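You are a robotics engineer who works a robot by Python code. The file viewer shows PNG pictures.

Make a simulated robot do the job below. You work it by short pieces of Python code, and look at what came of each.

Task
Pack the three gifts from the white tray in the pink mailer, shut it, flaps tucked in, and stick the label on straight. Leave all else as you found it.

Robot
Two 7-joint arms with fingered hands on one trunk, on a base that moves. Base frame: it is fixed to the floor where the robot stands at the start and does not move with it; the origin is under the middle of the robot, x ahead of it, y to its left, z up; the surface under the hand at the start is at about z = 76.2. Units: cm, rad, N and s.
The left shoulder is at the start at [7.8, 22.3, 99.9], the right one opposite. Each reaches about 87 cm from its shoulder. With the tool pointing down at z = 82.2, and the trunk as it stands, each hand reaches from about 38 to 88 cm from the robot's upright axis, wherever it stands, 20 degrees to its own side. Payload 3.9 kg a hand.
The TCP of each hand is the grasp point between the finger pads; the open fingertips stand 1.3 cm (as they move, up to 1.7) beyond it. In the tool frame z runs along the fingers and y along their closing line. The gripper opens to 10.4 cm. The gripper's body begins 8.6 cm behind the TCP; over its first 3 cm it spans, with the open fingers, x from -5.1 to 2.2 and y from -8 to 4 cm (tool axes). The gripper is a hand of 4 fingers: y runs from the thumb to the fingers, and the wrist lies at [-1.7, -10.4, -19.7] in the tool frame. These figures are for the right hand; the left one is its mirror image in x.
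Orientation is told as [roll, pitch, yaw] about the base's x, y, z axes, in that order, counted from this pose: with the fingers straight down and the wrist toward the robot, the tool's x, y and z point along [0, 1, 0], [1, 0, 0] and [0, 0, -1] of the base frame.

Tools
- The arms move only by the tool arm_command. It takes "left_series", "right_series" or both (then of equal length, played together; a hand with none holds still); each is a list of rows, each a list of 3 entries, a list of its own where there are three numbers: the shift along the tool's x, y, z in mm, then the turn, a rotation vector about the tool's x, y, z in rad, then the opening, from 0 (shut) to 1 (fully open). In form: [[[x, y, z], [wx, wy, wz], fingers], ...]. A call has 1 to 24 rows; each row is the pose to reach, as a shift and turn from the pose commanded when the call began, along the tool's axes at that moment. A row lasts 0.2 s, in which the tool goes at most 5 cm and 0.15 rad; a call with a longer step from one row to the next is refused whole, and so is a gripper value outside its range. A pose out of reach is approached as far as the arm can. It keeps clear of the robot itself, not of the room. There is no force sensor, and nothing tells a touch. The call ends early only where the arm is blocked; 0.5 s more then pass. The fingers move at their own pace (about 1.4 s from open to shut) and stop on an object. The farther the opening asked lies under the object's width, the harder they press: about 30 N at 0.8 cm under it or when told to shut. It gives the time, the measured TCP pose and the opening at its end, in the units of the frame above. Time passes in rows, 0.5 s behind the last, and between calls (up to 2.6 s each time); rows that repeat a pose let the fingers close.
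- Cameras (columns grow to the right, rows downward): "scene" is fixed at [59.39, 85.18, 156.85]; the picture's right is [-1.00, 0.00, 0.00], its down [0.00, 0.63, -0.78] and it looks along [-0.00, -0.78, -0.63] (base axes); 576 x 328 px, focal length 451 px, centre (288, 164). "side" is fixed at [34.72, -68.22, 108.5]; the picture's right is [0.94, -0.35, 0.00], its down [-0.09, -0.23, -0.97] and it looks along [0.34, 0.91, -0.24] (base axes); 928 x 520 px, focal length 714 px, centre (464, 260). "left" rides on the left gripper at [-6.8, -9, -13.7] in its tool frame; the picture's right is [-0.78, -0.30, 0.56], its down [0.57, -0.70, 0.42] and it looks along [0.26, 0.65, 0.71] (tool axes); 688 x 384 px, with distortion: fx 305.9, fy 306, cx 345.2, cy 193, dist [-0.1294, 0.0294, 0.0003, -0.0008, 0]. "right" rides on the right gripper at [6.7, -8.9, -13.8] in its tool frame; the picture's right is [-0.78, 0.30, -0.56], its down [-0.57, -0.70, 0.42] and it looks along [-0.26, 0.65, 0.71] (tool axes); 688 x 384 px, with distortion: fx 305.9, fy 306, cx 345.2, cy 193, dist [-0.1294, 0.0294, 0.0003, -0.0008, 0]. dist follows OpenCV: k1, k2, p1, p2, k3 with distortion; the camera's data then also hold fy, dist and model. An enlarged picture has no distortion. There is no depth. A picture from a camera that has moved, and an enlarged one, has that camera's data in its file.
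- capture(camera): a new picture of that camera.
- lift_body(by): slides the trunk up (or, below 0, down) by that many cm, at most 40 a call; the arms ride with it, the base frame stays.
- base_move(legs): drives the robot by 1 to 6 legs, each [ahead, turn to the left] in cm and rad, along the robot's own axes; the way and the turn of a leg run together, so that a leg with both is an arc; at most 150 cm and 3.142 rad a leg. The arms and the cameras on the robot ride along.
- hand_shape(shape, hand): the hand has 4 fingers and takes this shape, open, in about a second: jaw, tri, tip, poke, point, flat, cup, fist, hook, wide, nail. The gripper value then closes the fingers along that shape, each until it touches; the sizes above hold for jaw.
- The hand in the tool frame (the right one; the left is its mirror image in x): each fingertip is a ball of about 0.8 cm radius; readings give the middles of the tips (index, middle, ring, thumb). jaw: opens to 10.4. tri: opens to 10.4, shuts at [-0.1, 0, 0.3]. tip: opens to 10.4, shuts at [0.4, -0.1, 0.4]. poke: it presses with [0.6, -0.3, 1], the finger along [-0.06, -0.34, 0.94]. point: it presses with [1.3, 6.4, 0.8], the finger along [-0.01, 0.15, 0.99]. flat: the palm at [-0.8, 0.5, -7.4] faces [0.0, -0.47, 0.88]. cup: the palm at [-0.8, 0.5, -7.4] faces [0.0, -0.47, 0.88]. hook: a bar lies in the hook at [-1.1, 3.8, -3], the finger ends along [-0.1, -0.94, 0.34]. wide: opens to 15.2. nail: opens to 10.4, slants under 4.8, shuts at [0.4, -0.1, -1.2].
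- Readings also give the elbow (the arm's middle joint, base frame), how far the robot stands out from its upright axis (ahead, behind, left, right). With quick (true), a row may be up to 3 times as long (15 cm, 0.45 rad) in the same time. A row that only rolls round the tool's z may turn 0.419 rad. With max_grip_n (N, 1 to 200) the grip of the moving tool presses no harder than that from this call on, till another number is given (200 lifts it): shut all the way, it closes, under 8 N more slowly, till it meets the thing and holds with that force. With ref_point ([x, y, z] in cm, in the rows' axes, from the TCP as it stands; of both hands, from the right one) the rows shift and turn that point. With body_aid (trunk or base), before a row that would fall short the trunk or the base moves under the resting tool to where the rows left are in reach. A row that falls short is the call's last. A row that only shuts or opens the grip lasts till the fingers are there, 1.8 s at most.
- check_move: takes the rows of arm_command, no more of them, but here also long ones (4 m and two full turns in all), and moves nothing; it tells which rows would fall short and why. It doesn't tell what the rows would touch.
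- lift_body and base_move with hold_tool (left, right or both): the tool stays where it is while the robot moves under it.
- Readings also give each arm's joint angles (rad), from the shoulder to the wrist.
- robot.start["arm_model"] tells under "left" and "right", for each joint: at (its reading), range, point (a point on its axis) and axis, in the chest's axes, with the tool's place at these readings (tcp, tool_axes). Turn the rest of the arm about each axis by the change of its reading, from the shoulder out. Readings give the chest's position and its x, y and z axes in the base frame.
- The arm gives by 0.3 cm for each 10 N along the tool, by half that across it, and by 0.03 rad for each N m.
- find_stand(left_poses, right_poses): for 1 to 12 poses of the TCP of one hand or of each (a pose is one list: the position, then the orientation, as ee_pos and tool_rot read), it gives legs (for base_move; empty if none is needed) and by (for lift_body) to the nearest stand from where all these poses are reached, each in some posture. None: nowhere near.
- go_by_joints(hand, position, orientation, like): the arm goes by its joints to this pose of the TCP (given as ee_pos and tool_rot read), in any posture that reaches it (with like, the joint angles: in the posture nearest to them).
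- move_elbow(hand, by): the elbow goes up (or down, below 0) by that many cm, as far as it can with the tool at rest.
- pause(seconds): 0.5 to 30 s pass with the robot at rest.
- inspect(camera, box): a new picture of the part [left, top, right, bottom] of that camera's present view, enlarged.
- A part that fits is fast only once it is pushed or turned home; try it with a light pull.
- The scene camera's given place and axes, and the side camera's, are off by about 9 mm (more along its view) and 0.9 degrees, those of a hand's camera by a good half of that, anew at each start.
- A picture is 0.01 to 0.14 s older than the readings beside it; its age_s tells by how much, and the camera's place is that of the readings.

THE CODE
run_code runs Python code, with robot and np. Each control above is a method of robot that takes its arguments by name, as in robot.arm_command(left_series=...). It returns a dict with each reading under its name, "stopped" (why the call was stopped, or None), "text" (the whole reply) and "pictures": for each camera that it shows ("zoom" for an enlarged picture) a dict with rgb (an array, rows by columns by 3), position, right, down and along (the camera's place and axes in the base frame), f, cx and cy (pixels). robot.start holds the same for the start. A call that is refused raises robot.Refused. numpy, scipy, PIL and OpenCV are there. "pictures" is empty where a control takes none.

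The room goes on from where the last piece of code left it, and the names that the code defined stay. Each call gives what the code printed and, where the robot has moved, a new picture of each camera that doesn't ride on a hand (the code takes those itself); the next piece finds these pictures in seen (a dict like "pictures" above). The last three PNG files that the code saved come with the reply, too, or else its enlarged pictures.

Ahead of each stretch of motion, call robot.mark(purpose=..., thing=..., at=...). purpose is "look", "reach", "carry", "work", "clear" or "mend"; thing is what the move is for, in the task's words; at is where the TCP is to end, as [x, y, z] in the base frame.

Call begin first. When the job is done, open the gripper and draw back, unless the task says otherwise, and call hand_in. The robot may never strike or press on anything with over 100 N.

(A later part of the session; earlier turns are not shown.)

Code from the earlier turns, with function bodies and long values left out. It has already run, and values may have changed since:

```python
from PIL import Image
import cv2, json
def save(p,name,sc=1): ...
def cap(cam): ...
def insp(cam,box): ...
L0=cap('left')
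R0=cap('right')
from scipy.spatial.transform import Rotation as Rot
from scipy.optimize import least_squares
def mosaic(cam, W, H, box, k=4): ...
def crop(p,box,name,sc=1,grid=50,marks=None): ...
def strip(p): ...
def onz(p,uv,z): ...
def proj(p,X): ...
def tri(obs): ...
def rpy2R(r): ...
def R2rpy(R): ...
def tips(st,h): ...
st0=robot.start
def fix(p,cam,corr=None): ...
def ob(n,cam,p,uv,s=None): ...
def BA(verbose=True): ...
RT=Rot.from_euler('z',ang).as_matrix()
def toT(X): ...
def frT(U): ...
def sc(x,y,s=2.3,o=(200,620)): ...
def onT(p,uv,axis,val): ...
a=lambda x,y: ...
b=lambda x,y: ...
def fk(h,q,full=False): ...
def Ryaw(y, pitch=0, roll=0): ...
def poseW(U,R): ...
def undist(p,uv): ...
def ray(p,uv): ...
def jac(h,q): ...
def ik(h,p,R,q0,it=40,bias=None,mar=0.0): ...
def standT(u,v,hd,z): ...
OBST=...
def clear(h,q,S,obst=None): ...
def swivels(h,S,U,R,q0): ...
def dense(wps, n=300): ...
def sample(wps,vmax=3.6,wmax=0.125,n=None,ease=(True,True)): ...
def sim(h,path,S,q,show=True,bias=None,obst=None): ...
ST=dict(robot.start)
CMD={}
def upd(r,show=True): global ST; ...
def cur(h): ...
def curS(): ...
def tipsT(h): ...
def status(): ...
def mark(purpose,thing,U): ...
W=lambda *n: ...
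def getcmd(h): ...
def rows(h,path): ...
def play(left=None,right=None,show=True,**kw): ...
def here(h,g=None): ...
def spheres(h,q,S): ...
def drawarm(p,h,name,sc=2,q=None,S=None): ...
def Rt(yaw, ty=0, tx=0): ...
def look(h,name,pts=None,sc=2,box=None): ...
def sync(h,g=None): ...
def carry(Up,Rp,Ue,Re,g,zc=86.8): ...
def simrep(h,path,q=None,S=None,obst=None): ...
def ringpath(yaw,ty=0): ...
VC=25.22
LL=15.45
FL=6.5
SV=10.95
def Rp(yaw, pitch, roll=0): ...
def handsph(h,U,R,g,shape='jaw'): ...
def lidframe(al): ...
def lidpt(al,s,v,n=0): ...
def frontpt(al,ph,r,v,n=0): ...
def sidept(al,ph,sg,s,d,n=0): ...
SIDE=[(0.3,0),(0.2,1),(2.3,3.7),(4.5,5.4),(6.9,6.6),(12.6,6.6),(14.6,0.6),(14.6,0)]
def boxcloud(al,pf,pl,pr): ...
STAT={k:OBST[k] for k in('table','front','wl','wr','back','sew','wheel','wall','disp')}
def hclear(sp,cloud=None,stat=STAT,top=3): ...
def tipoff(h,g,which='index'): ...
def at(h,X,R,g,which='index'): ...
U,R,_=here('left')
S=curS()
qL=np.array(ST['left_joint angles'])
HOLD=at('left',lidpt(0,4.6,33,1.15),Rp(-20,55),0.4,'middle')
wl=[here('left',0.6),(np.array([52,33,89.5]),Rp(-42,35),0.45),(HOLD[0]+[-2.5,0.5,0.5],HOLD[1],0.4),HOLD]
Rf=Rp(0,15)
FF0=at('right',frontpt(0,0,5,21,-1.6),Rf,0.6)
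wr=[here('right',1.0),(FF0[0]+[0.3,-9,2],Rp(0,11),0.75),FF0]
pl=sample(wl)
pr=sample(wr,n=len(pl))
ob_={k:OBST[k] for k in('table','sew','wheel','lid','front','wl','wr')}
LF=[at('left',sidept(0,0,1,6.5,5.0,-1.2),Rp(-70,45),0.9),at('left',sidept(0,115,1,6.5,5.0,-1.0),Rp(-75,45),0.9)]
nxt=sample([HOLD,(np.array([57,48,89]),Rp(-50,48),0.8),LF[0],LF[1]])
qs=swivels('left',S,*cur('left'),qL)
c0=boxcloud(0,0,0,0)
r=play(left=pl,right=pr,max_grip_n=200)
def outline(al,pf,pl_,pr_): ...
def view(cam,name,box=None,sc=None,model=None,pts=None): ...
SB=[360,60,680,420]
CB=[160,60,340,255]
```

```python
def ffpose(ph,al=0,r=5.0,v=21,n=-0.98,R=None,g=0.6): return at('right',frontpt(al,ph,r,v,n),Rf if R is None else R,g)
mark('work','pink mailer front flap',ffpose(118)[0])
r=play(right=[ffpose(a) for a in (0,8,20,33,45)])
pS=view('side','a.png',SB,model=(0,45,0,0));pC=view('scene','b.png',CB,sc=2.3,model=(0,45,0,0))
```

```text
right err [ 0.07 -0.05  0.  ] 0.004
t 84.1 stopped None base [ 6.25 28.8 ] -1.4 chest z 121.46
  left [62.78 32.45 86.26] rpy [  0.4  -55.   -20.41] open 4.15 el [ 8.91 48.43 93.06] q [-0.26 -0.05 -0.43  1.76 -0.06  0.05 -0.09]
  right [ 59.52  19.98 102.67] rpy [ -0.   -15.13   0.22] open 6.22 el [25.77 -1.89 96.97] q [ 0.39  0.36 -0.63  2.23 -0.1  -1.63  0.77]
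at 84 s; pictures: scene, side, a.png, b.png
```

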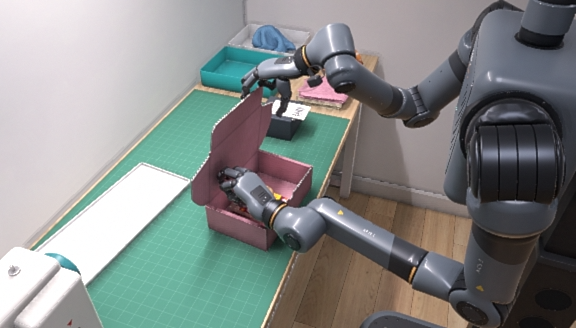

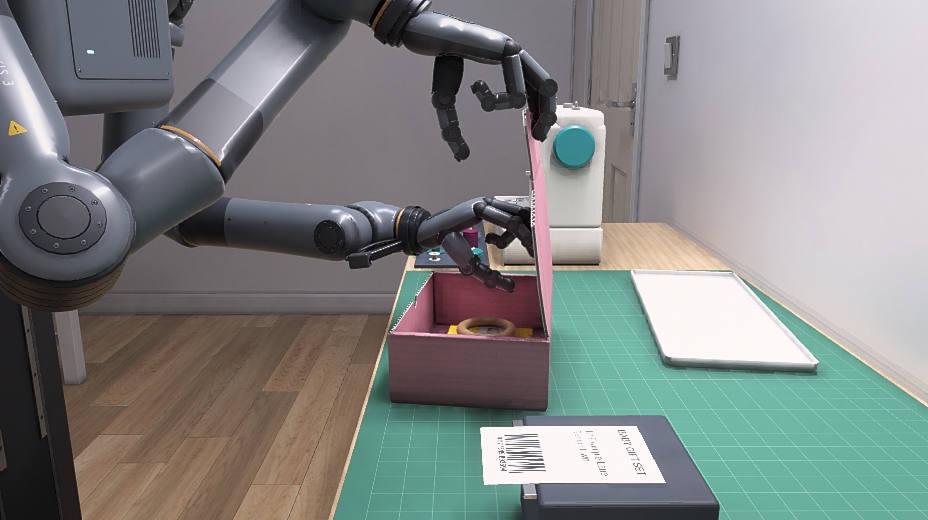

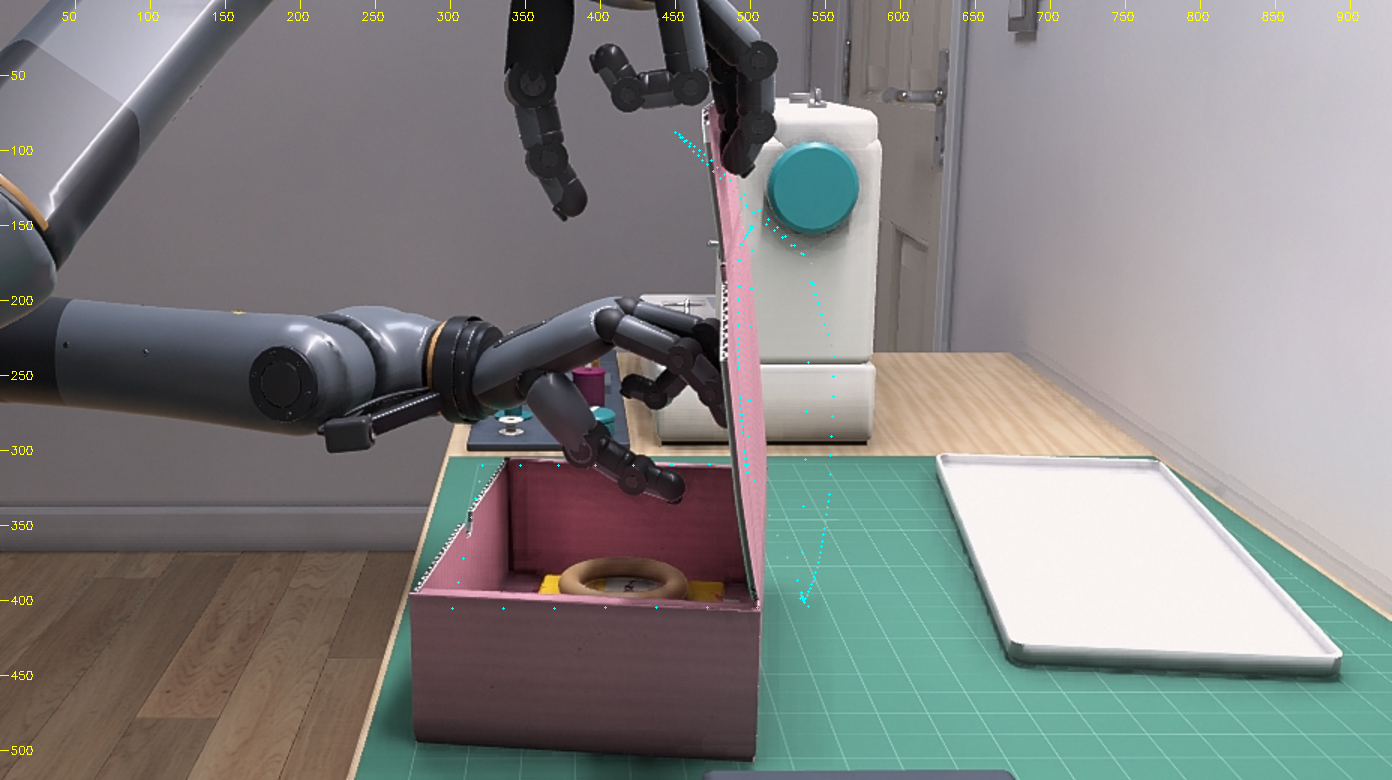

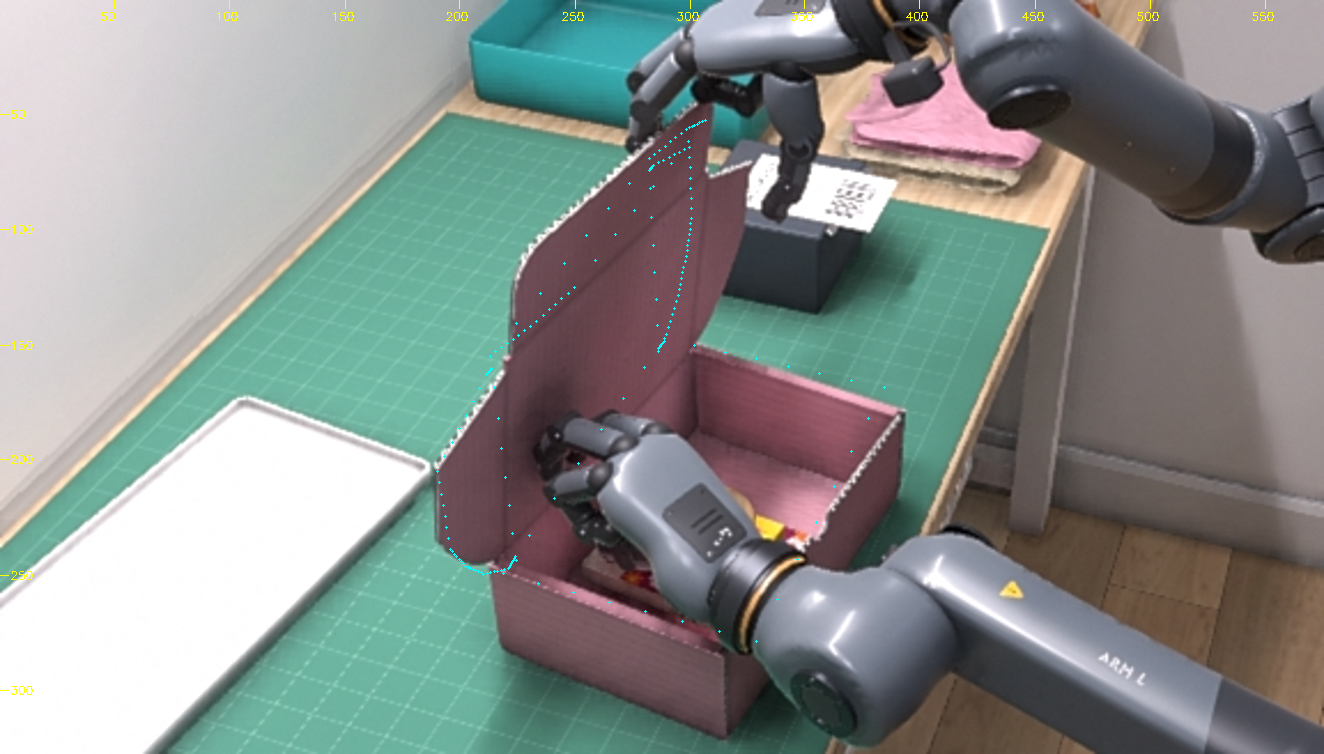

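```python
BC=np.array([58.29,VC,0]);BP=np.zeros(3)  # box shift u,v and yaw (deg)
def BR(bp=None): bp=BP if bp is None else bp;return Rot.from_euler('z',bp[2],degrees=True).as_matrix()
def BX(X,bp=None): bp=BP if bp is None else bp;return (np.asarray(X,float)-BC)@BR(bp).T+BC+[bp[0],bp[1],0]
def BI(X): return (np.asarray(X,float)-BC-[BP[0],BP[1],0])@BR()+BC
def BPose(p): return (BX(p[0]),BR()@p[1],p[2])
def feat(n,al,pf,pl_,pr_):
    return {'FRt':[50.27,12.9,83.77],'FLt':[50.27,37.57,83.77],'BRt':[66.3,12.85,83.77],'BLt':[66.27,37.57,83.77],'FRb':[50.28,13.2,76.22],'FLb':[50.33,37.36,76.24],'BRb':[66.26,13.02,76.22],'BLb':[66.37,37.32,76.2],
     'lidL':lidpt(al,LL,36.3),'lidR':lidpt(al,LL,14.0),'ffL':frontpt(al,pf,6.45,34.7),'ffR':frontpt(al,pf,6.45,15.75),
     'lfT':sidept(al,pl_,1,12.6,6.55),'lfB':sidept(al,pl_,1,6.85,6.55),'rfT':sidept(al,pr_,-1,12.6,6.55),'rfB':sidept(al,pr_,-1,6.85,6.55)}[n]
ANG=[0,0,0,0]
def fitbox(obs,guess=None):
    global BP,ANG
    x0=np.r_[BP,ANG if guess is None else guess]
    def res(x):
        r=[]
        for p,sc_,D in obs:
            for n,uv in D.items():
                X=frT(BX(feat(n,*x[3:]),x[:3]));r+=list((proj(p,X)-np.array(uv)/sc_)*((X-p['position'])@p['along'])/p['f'])
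        return np.r_[r,(x-x0)*1e-3]
    s=least_squares(res,x0);BP=s.x[:3];ANG=list(s.x[3:]);print('BP',BP,'ANG',np.array(ANG),'res',np.round(s.fun[:-7],2))
_outline=outline
def outline(*a): return [BX(l) for l in _outline(*a)]
fitbox([(pS,1.5,dict(FRt=(410,593),BRt=(761,608),FLt=(507,459),FRb=(415,741),BRb=(755,760),lidR=(724,266),ffR=(706,107))),(pC,2.3,dict(FLt=(725,655),FLb=(725,738),BLt=(491,566),FRt=(905,411),lidL=(507,358),lidR=(707,175),lfT=(437,467),rfT=(751,161)))])
print(tipsT('right'),BI(tipsT('right')))
pS=view('side','a.png',[470,40,640,250],model=ANG);pC=view('scene','b.png',CB,sc=2.3,model=ANG)
```

```text
BP [-0.46  0.73 -7.89] ANG [6.96 0.47 0.91 0.1 ] res [ 0.04  0.05 -0.05  0.05 -0.11 -0.03  0.12  0.05  0.01  0.11 -0.09  0.05  0.05  0.35 -0.05  0.1   0.11  0.16 -0.08 -0.13  0.    0.05 -0.09  0.13
  0.06 -0.34 -0.01  0.02 -0.    0.  ]
[[ 63.5   20.97 103.3 ]
 [ 63.33  18.97 103.35]
 [ 57.44  17.01 107.7 ]
 [ 55.77  19.95 101.33]] [[ 64.58  21.07 103.3 ]
 [ 64.69  19.06 103.35]
 [ 59.12  16.31 107.7 ]
 [ 57.07  19.   101.33]]
at 84 s; pictures: a.png, b.png
```

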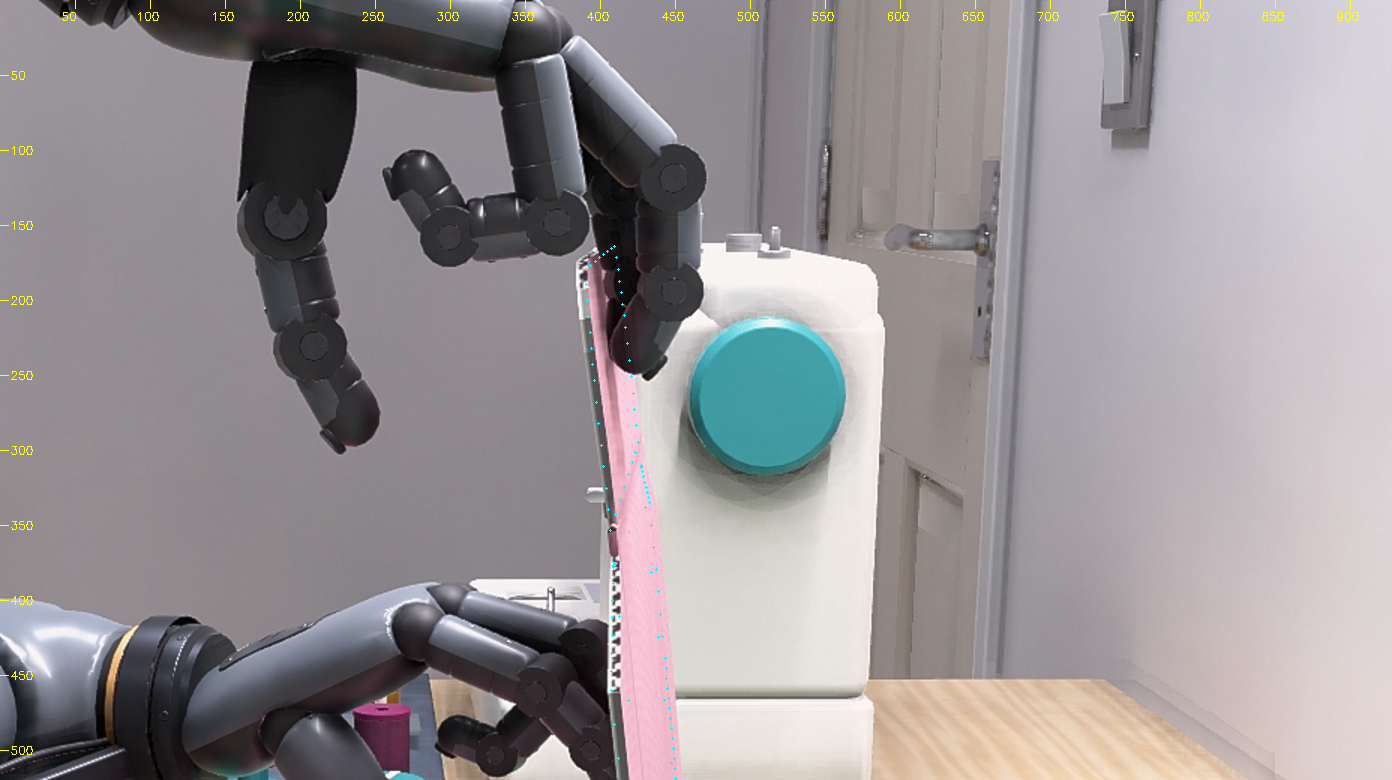

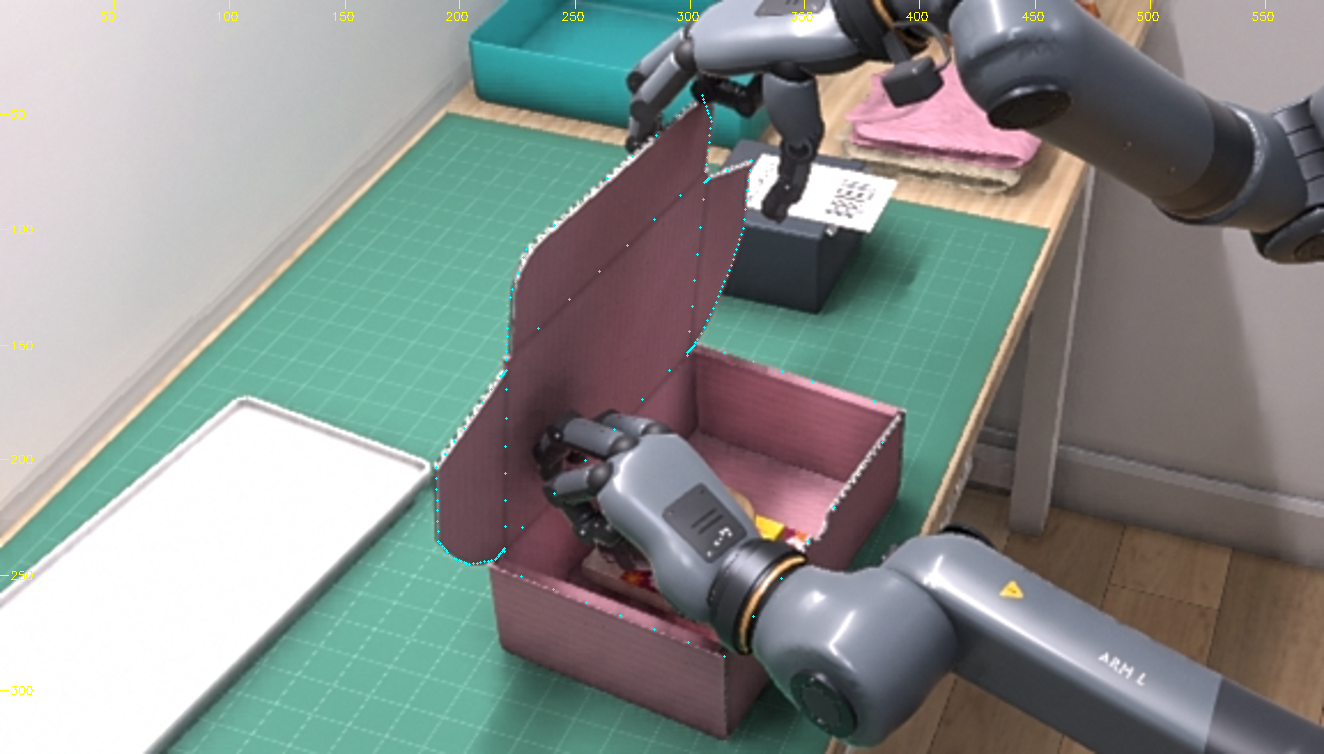

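```python
def ffgrip(al,ph,g,r=4.7,v=24.5,lag=0,bp=None):
    R=Rp(0,al+ph+lag);U=frontpt(al,ph,r,v)-R@[0,0,0.35]
    return (BX(U,bp),BR(bp)@R,g)
def sidepush(h,al,ph,s=6.5,d=5.0,n=-1.0,yaw=70,pitch=45,g=0.9,which='index'):
    sg=1 if h=='left' else -1
    return BPose(at(h,sidept(al,ph,sg,s,d,n),Rp(-sg*yaw,pitch),g,which))
def hc(h,pose,cloud,top=1):
    sp=handsph(h,*pose,'tri');spb=[(BI(c),r,n) for c,r,n in sp]
    box={k:STAT[k] for k in('front','wl','wr','back')};oth={k:v for k,v in STAT.items() if k not in box}
    return sorted(hclear(spb,cloud,box,top)+hclear(sp,None,oth,top))[:top]
c0=boxcloud(4,0,0,0)
LW=at('left',[70.5,43.5,90.5],Rp(-66,45),0.9)
wl=[here('left'),(np.array([60.5,35,89]),Rp(-24,54),0.4),(np.array([60,47,89]),Rp(-40,48),0.65),(np.array([66.5,52,87.5]),Rp(-55,45),0.85),LW]
pl=sample(wl,vmax=3.2)
G0=ffgrip(4,0,0.45)
wr=[here('right'),(G0[0]+[-1.5,-1.0,0.2],G0[1],0.55),G0]
pr=sample(wr,n=len(pl))
print([hc('left',x,c0)[0] for x in pl]);print([hc('right',x,boxcloud(7,0,0,0))[0] for x in pr])
q=simrep('left',pl,obst=ob_);q=simrep('right',pr,obst={'table':OBST['table']})
roll=[ffgrip(0,a,0,bp=np.zeros(3)) for a in np.arange(0,104,6.8)]
q=sim('right',roll,curS(),q,obst={'table':OBST['table'],'front':OBST['front']})
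```

```text
[(0.8, 'middle_tip', 'lid'), (1.7, 'middle_tip', 'lid'), (2.0, 'thumb_tip', 'wl'), (2.1, 'thumb_tip', 'wl'), (3.6, 'middle_tip', 'lf'), (3.8, 'middle_tip', 'lf'), (4.9, 'middle_tip', 'lf'), (4.8, 'index_tip', 'lf'), (4.8, 'index_tip', 'lf'), (4.8, 'index_tip', 'lf'), (3.1, 'index_tip', 'lf'), (1.8, 'wrist', 'sew'), (1.5, 'wrist', 'sew')]
[(-0.2, 'index_tip', 'ff'), (-0.1, 'index_tip', 'ff'), (0.1, 'index_tip', 'ff'), (0.3, 'index_tip', 'ff'), (0.5, 'ring', 'ff'), (0.7, 'ring', 'ff'), (1.0, 'ring', 'ff'), (1.3, 'ring', 'ff'), (1.5, 'ring', 'ff'), (1.4, 'ring', 'ff'), (1.3, 'ring', 'ff'), (1.3, 'ring', 'ff'), (1.2, 'thumb_tip', 'ff')]
13 rows; min clear (1.0, 'thumb', 'wl') row 0 max err 0.01 min margin 0.37 j2 row 0 min|q6| 0.00 end el [ 31.93  70.66 109.53] [ 0.71  0.97 -1.28  1.06  0.2   0.96  0.87] end clear (1.4, 'wrist', 'sew')
13 rows; min clear (21.3, 'upper', 'table') row 5 max err 0.00 min margin 0.13 j6 row 8 min|q6| 1.65 end el [ 33.46   5.24 100.77] [ 0.69  0.16 -0.59  1.88 -0.01 -1.84  0.86] end clear (21.8, 'upper', 'table')
[ 66.15  24.5  104.15] el [ 34.83   5.27 102.13] q [ 0.75  0.17 -0.52  1.8   0.15 -1.8   0.73] e0.0 (19.5, 'elbow', 'front')
[ 65.55  24.5  104.11] el [ 33.23   4.03 100.67] q [ 0.67  0.2  -0.57  1.89  0.05 -1.72  0.75] e0.0 (19.4, 'elbow', 'front')
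[ 64.96  24.5  104.01] el [31.51  2.7  99.38] q [ 0.6   0.24 -0.63  1.97 -0.06 -1.63  0.79] e0.0 (19.3, 'elbow', 'front')
[ 64.39  24.5  103.83] el [29.69  1.32 98.28] q [ 0.53  0.28 -0.69  2.03 -0.17 -1.53  0.84] e0.0 (19.2, 'elbow', 'front')
[ 63.84  24.5  103.59] el [27.79 -0.07 97.39] q [ 0.46  0.32 -0.74  2.06 -0.31 -1.42  0.9 ] e0.0 (19.4, 'elbow', 'front')
[ 63.33  24.5  103.29] el [25.88 -1.38 96.72] q [ 0.39  0.36 -0.8   2.08 -0.46 -1.31  0.98] e0.0 (19.6, 'fore', 'front')
[ 62.85  24.5  102.92] el [24.04 -2.55 96.24] q [ 0.33  0.4  -0.84  2.07 -0.63 -1.2   1.09] e0.0 (19.2, 'fore', 'front')
[ 62.42  24.5  102.51] el [22.39 -3.53 95.93] q [ 0.28  0.43 -0.87  2.04 -0.81 -1.1   1.22] e0.0 (17.4, 'fore', 'front')
[ 62.04  24.5  102.04] el [21.11 -4.32 95.81] q [ 0.24  0.46 -0.89  1.99 -1.02 -1.02  1.39] e0.0 (14.7, 'fore', 'front')
[ 61.72  24.5  101.53] el [20.38 -5.   95.87] q [ 0.22  0.49 -0.9   1.92 -1.23 -0.98  1.58] e0.0 (12.0, 'fore', 'front')
[ 61.47  24.5  100.99] el [20.34 -5.55 96.11] q [ 0.22  0.51 -0.92  1.84 -1.42 -0.99  1.77] e0.0 (9.5, 'fore', 'front')
[ 61.28  24.5  100.42] el [20.88 -5.84 96.42] q [ 0.24  0.52 -0.94  1.76 -1.59 -1.05  1.94] e0.0 (7.1, 'fore', 'front')
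[61.15 24.5  99.84] el [21.75 -5.72 96.65] q [ 0.27  0.52 -0.97  1.66 -1.73 -1.13  2.09] e0.0 (4.9, 'fore', 'front')
[61.1  24.5  99.24] el [22.81 -5.14 96.77] q [ 0.31  0.5  -1.    1.54 -1.85 -1.23  2.21] e0.0 (2.9, 'fore', 'front')
[61.12 24.5  98.64] el [23.99 -4.11 96.81] q [ 0.35  0.47 -1.01  1.41 -1.95 -1.34  2.31] e0.0 (1.2, 'fore', 'front')
[61.21 24.5  98.05] el [25.28 -2.64 96.84] q [ 0.39  0.42 -1.02  1.27 -2.04 -1.46  2.4 ] e0.0 (-0.6, 'fore', 'front')
at 84 s; pictures: none, as the robot has not moved
```

```python
LW=at('left',[70,43.5,90.5],Rp(-56,45),0.9)
wl=[here('left'),(np.array([60.5,35,89]),Rp(-24,54),0.4),(np.array([60,46.5,89]),Rp(-38,48),0.65),(np.array([65.5,50.5,87.5]),Rp(-50,45),0.85),LW]
pl=sample(wl,vmax=3.2);pr=sample(wr,n=len(pl))
print([hc('left',x,c0)[0] for x in pl][5:])
mark('reach','pink mailer front flap',G0[0])
r=play(left=pl,right=pr)
pS=view('side','a.png',[470,40,640,250],model=(4,0,0,0))
```

```text
[(3.8, 'middle_tip', 'lf'), (4.6, 'middle_tip', 'lf'), (4.1, 'index_tip', 'lf'), (3.6, 'index_tip', 'lf'), (2.5, 'index_tip', 'lf'), (1.8, 'index_tip', 'lf'), (1.7, 'index', 'lf')]
left err [0.11 0.03 0.37] 0.003
right err [0.04 0.05 0.03] 0.002
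t 86.9 stopped None base [ 6.25 28.8 ] -1.4 chest z 121.37
  left [68.73 47.55 87.27] rpy [  0.06 -44.92 -55.87] open 9.29 el [ 28.36  73.53 109.98] q [ 0.56  1.08 -1.15  1.38  0.32  0.66  0.73]
  right [ 64.15  24.41 104.13] rpy [-0.11 -4.01 -7.92] open 4.61 el [ 33.98   3.98 101.6 ] q [ 0.7   0.21 -0.61  1.89  0.05 -1.84  0.9 ]
at 87 s; pictures: scene, side, a.png
```

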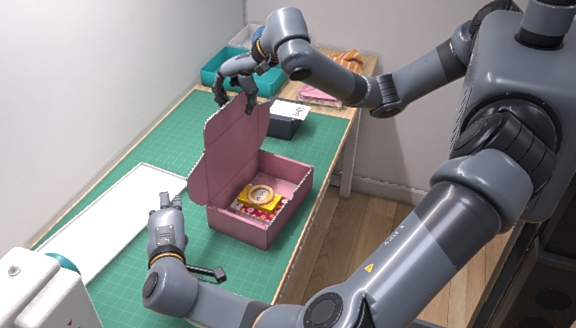

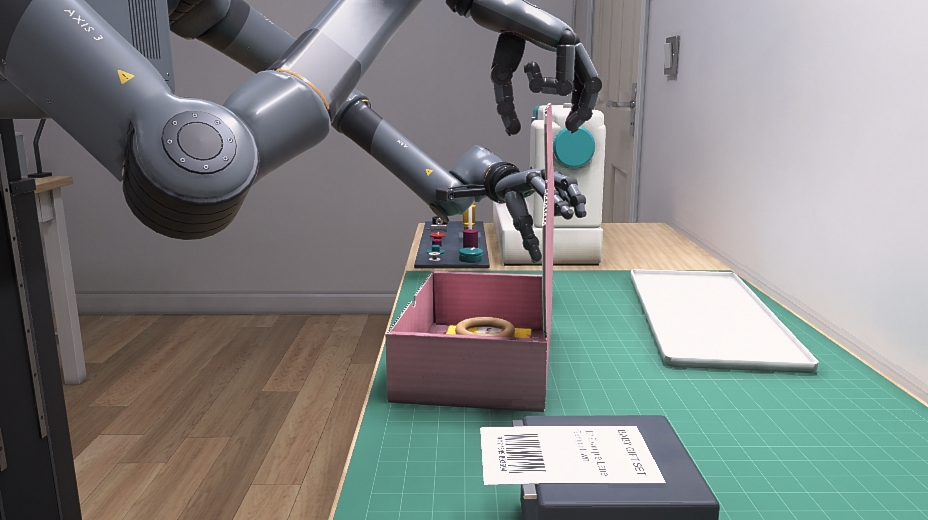

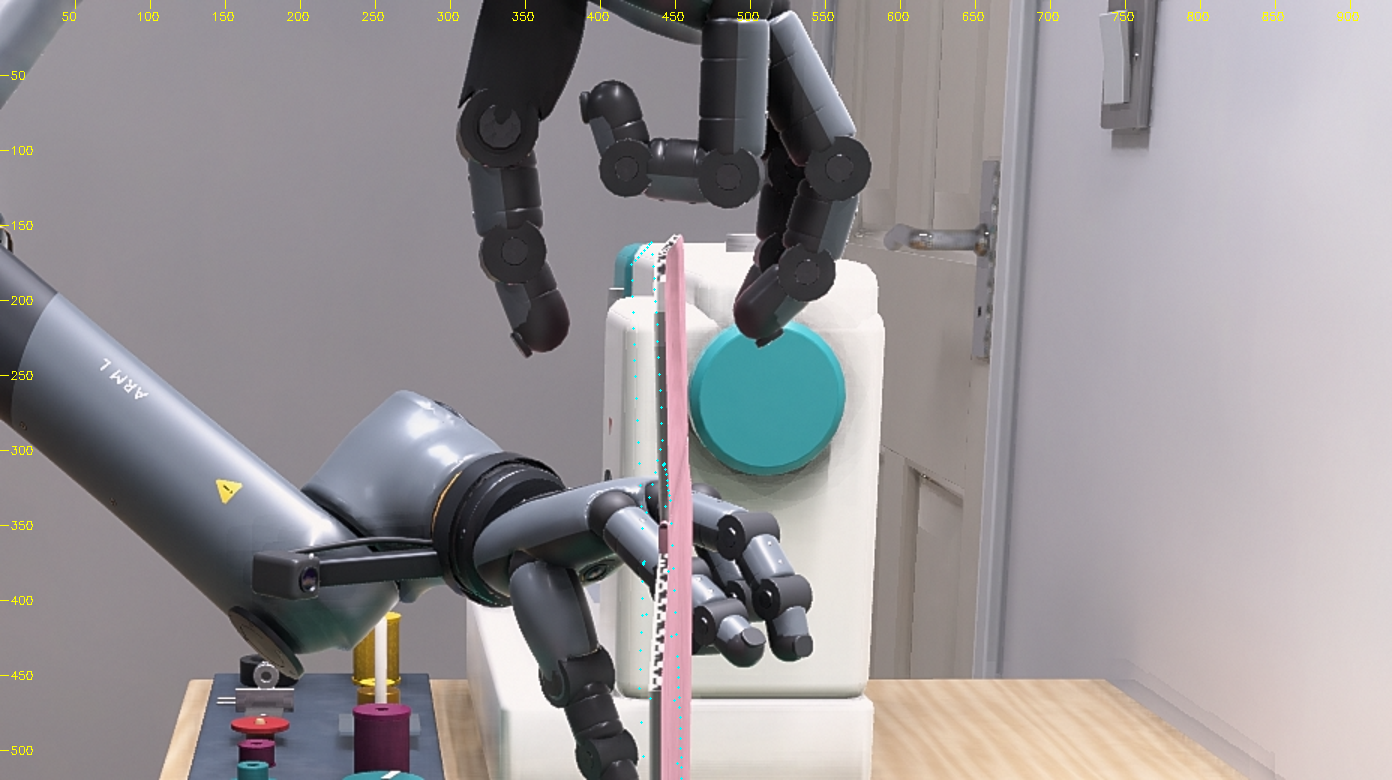

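```python
BP0=BP.copy();BP0[0]-=0.25
G1=ffgrip(1.5,0,0.0,bp=BP0)
r=play(right=[(G1[0],G1[1],0.3),G1],max_grip_n=25);print(r['right_fingertips'])
mark('work','pink mailer front flap',ffgrip(0,88,0,bp=np.zeros(3))[0])
t=np.array([0.06,0.18,0.33,0.48,0.63,0.78,0.92,1.0])
path=[ffgrip(1.5*(1-x),45*x,0,bp=BP0*(1-min(1,1.3*x))) for x in t]
r=play(right=path);print(r['right_fingertips'])
BP=np.zeros(3)
pS=view('side','a.png',SB,model=(0,45,0,0));pC=view('scene','b.png',CB,sc=2.3,model=(0,45,0,0))
```

```text
right err [ 0.14 -0.13 -0.08] 0.003
t 89.4 stopped None base [ 6.25 28.8 ] -1.4 chest z 121.51
  left [68.74 47.41 87.11] rpy [ -0.06 -45.03 -55.93] open 9.3 el [ 27.74  73.31 109.65] q [ 0.56  1.08 -1.14  1.38  0.33  0.66  0.73]
  right [ 64.88  24.1  104.06] rpy [-0.06 -1.66 -7.92] open 0.0 el [ 34.67   4.5  101.9 ] q [ 0.73  0.2  -0.58  1.85  0.08 -1.85  0.89]
[[0.7, 0.68, 0.4], [-1.11, 0.78, 0.26], [-2.99, -0.72, -5.96], [-0.07, -0.71, 0.15]]
right err [-0.17  0.05  0.55] 0.008
t 91.6 stopped None base [ 6.25 28.8 ] -1.4 chest z 121.56
  left [68.58 47.43 87.25] rpy [  0.06 -45.03 -55.93] open 9.3 el [ 27.93  73.29 109.94] q [ 0.55  1.08 -1.14  1.37  0.33  0.66  0.72]
  right [ 62.41  24.55 103.22] rpy [ -0.06 -45.44   0.16] open 0.0 el [24.94 -4.95 97.73] q [ 0.37  0.51 -0.92  2.07 -0.7  -1.2   1.24]
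[[0.81, 0.91, 0.5], [-1.11, 0.78, 0.26], [-3.03, -0.37, -6.44], [0.0, -0.54, 0.2]]
at 92 s; pictures: scene, side, a.png, b.png
```

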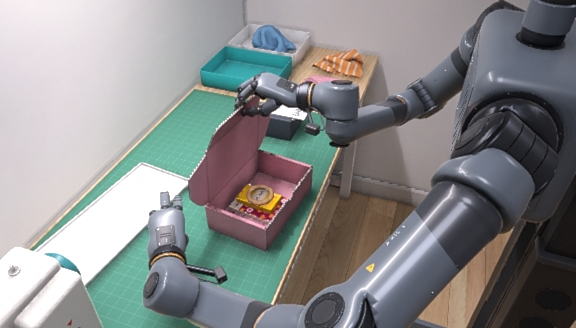

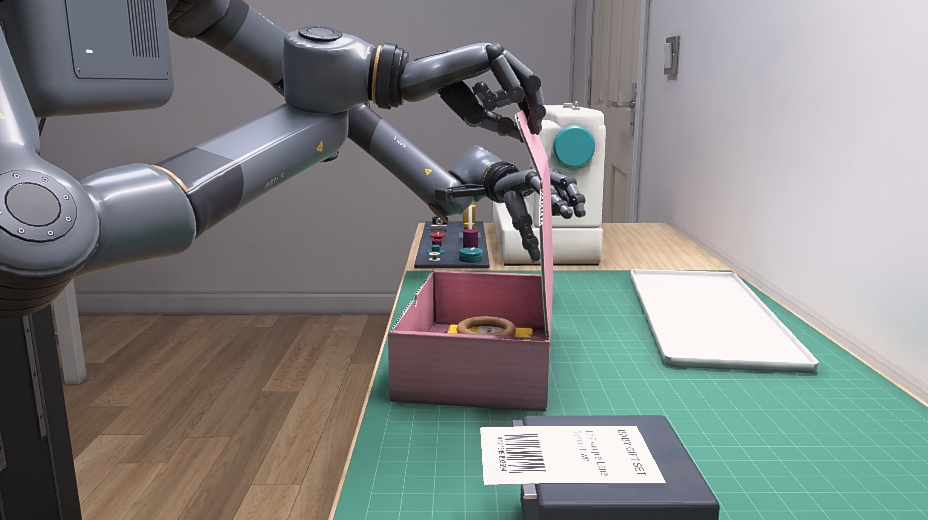

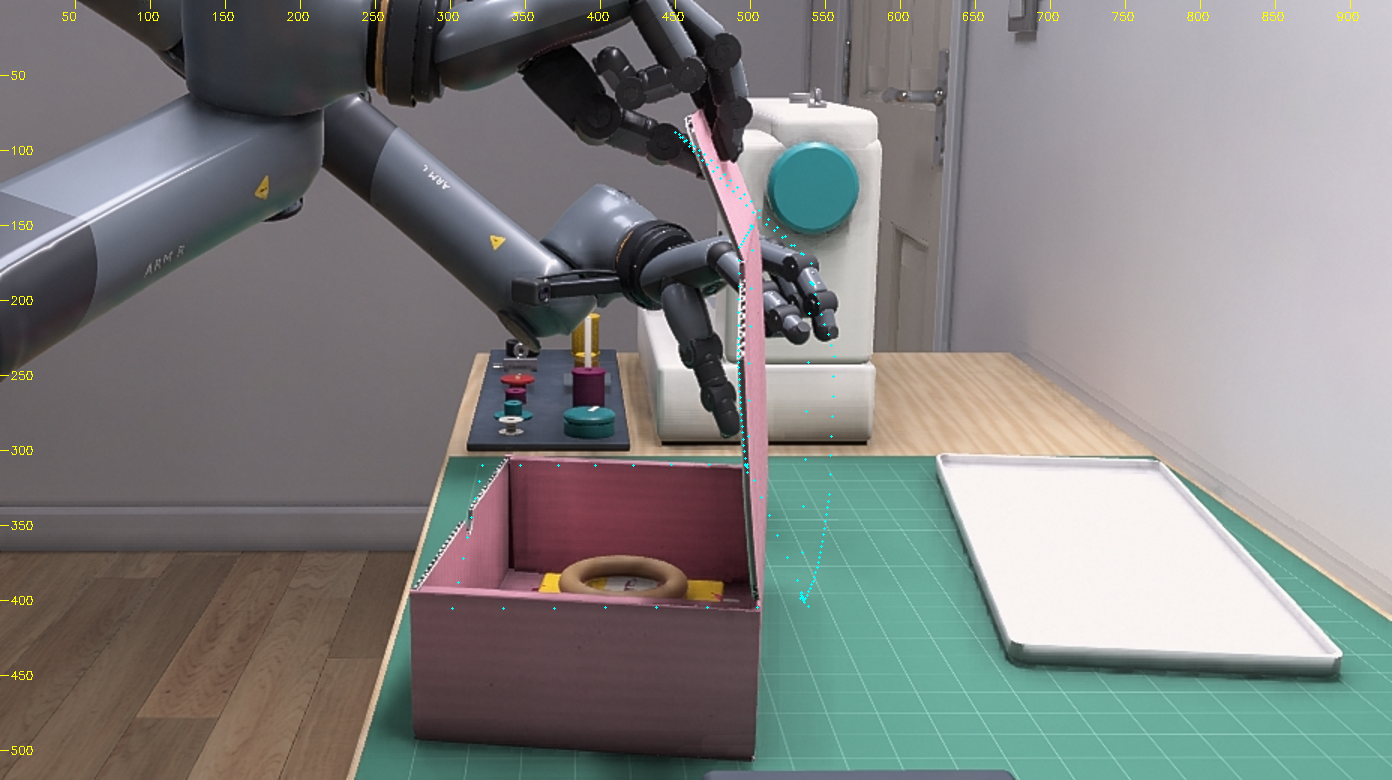

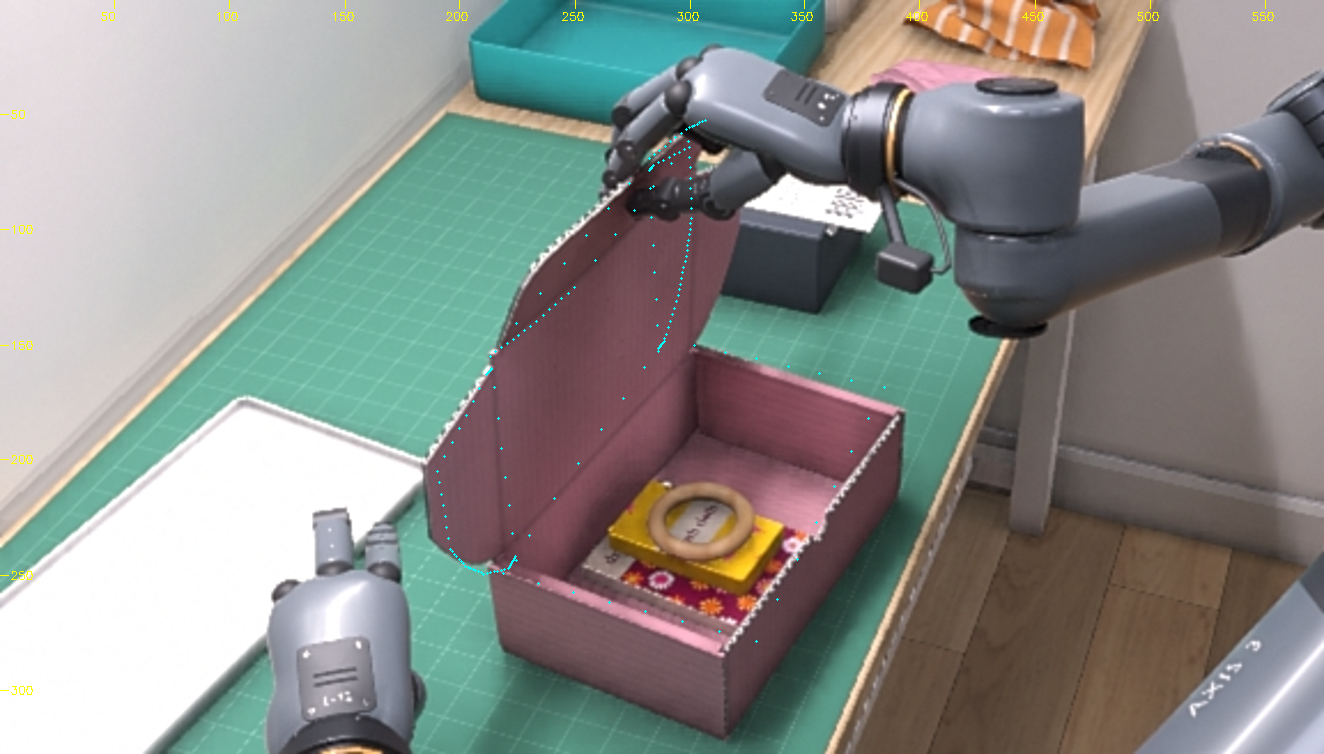

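```python
CAMOFF={}
for h,p0 in(('left',L0),('right',R0)):
    R=rpy2R(st0[h+'_tool_rot']);CAMOFF[h]=(R.T@(p0['position']-st0[h+'_ee_pos']),R.T@np.stack([p0['right'],p0['down'],p0['along']],1))
def nowpose(h):
    p=cap(h);A=np.stack([p['right'],p['down'],p['along']],1);R=A@np.linalg.inv(CAMOFF[h][1]);U_,_,Vt=np.linalg.svd(R);R=U_@Vt
    return toT(p['position']-R@CAMOFF[h][0]),RT.T@R
U,R=nowpose('right');print(U,np.degrees(R2rpy(R)),here('right')[0])
BP=np.array([-0.46,0.73,-7.9])
fitbox([(pS,1.5,dict(FRt=(411,588),BRt=(761,608),FLt=(508,456),FRb=(415,739),BRb=(755,759),lidR=(742,261),ffR=(686,117))),(pC,2.3,dict(FLt=(724,653),FLb=(724,738),BLt=(491,568),FRt=(905,411),lidL=(493,353),lfT=(424,463),ffL=(533,264)))],[1,23,0,0])
pS=view('side','a.png',[470,70,600,170],model=ANG,pts=tipsT('right'));pR=view('right','b.png',model=ANG)
```

```text
[ 62.41  24.78 103.24] [ -0.12 -45.38   0.08] [ 62.58  24.5  102.67]
BP [-0.43  0.8  -8.03] ANG [ 3.93 17.94  0.51  0.  ] res [ 0.    0.25 -0.06  0.04 -0.11  0.13  0.12  0.11 -0.01  0.13 -0.06  0.19  0.15  0.25 -0.08  0.25  0.09  0.21 -0.15 -0.23 -0.02  0.11 -0.08  0.12
  0.01 -0.03  0.15 -0.13]
at 92 s; pictures: a.png, b.png
```

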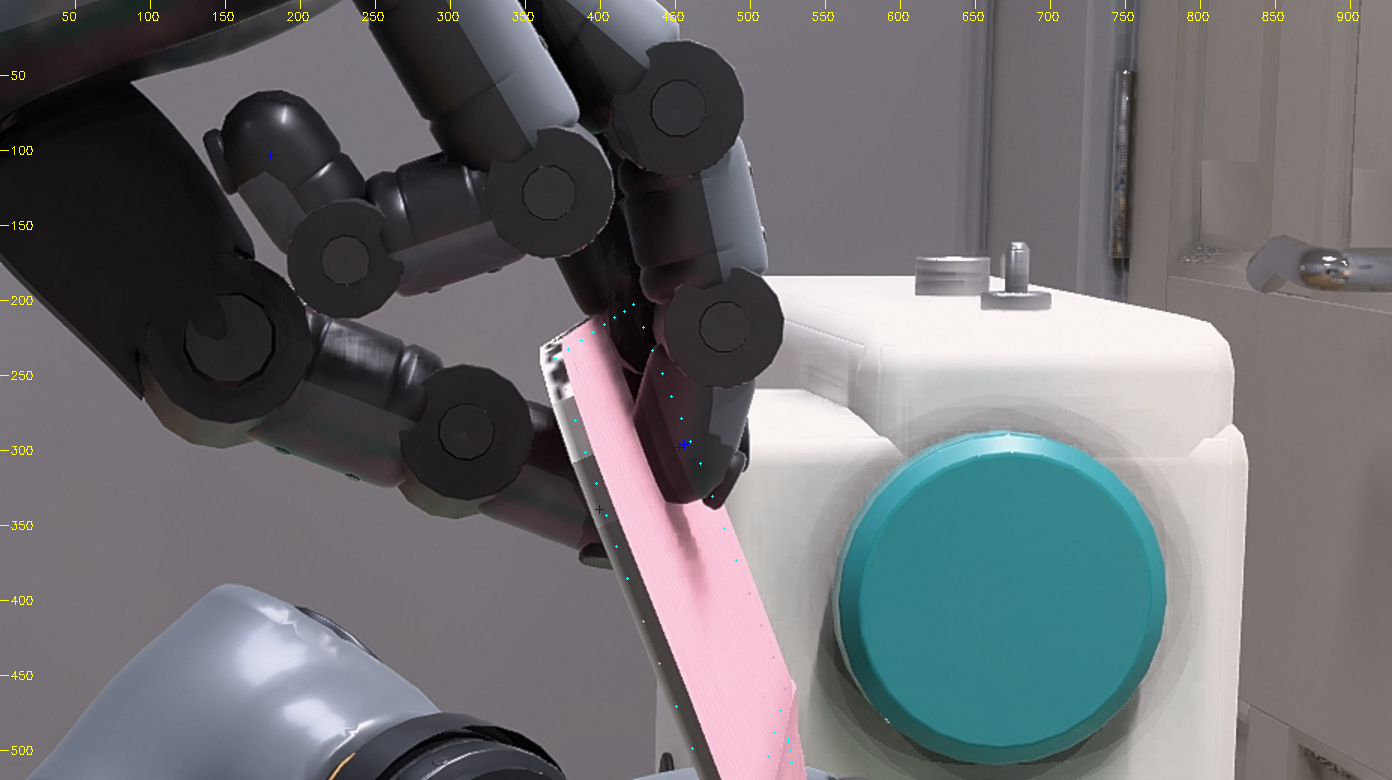

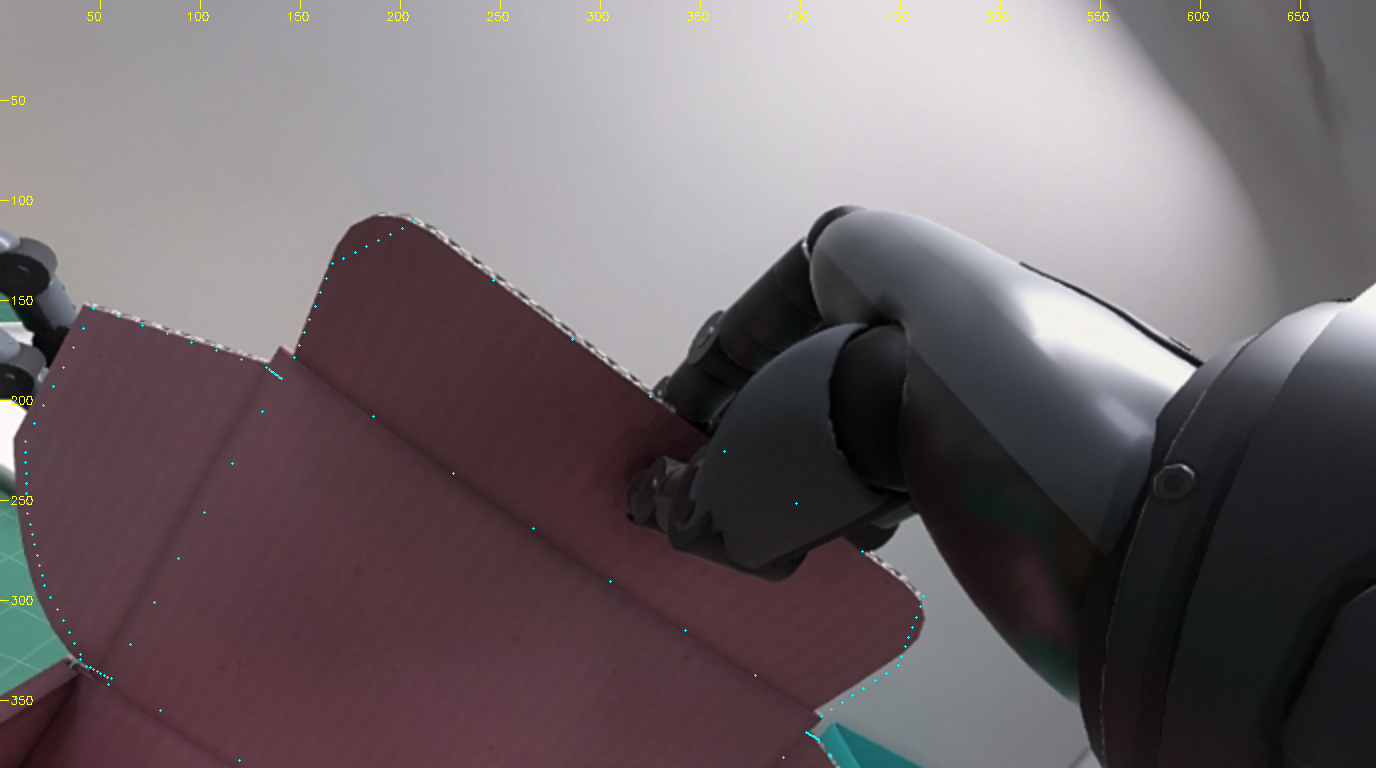

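```python
Ub=BI(here('right')[0]);print(Ub,BI(cur('right')[0]))
vg=BI(cur('right')[0])[1]
def ffg(al,ph,pitch,yaw=0,r=4.6):
    R=Rp(yaw,pitch);U=frontpt(al,ph,r,vg)-R@[0,0,0.35]
    return (BX(U),BR()@R,0.0)
path=[ffg(3,38,51,6.5),ffg(2.6,44,57,4.5),ffg(2.3,52,63,2.5),ffg(2,60,69,1),ffg(2,66,74,0)]
print([p[0] for p in path])
r=play(right=path);print(r['right_fingertips'])
pS=view('side','a.png',SB,model=(2,66,0,0));pC=view('scene','b.png',CB,sc=2.3,model=(2,66,0,0))
```

```text
[ 63.18  24.38 102.67] [ 63.    24.4  103.22]
[array([ 61.46,  24.65, 102.77]), array([ 61.23,  24.69, 102.44]), array([ 60.9 ,  24.75, 101.93]), array([ 60.64,  24.79, 101.38]), array([ 60.43,  24.83, 100.91])]
right err [-0.27 -0.15  0.36] 0.01
t 93.0 stopped None base [ 6.25 28.8 ] -1.5 chest z 121.5
  left [68.76 47.36 87.19] rpy [  0.23 -45.03 -55.99] open 9.3 el [ 28.17  73.62 109.86] q [ 0.56  1.08 -1.14  1.38  0.33  0.66  0.73]
  right [ 60.16  24.68 101.27] rpy [  0.46 -74.54  -8.37] open 0.0 el [23.35 -4.72 97.03] q [ 0.34  0.49 -1.07  1.75 -1.47 -1.29  1.8 ]
[[0.72, 0.77, 0.36], [-1.06, 0.9, 0.45], [-3.03, -0.37, -6.44], [0.0, -0.54, 0.2]]
at 93 s; pictures: scene, side, a.png, b.png
```

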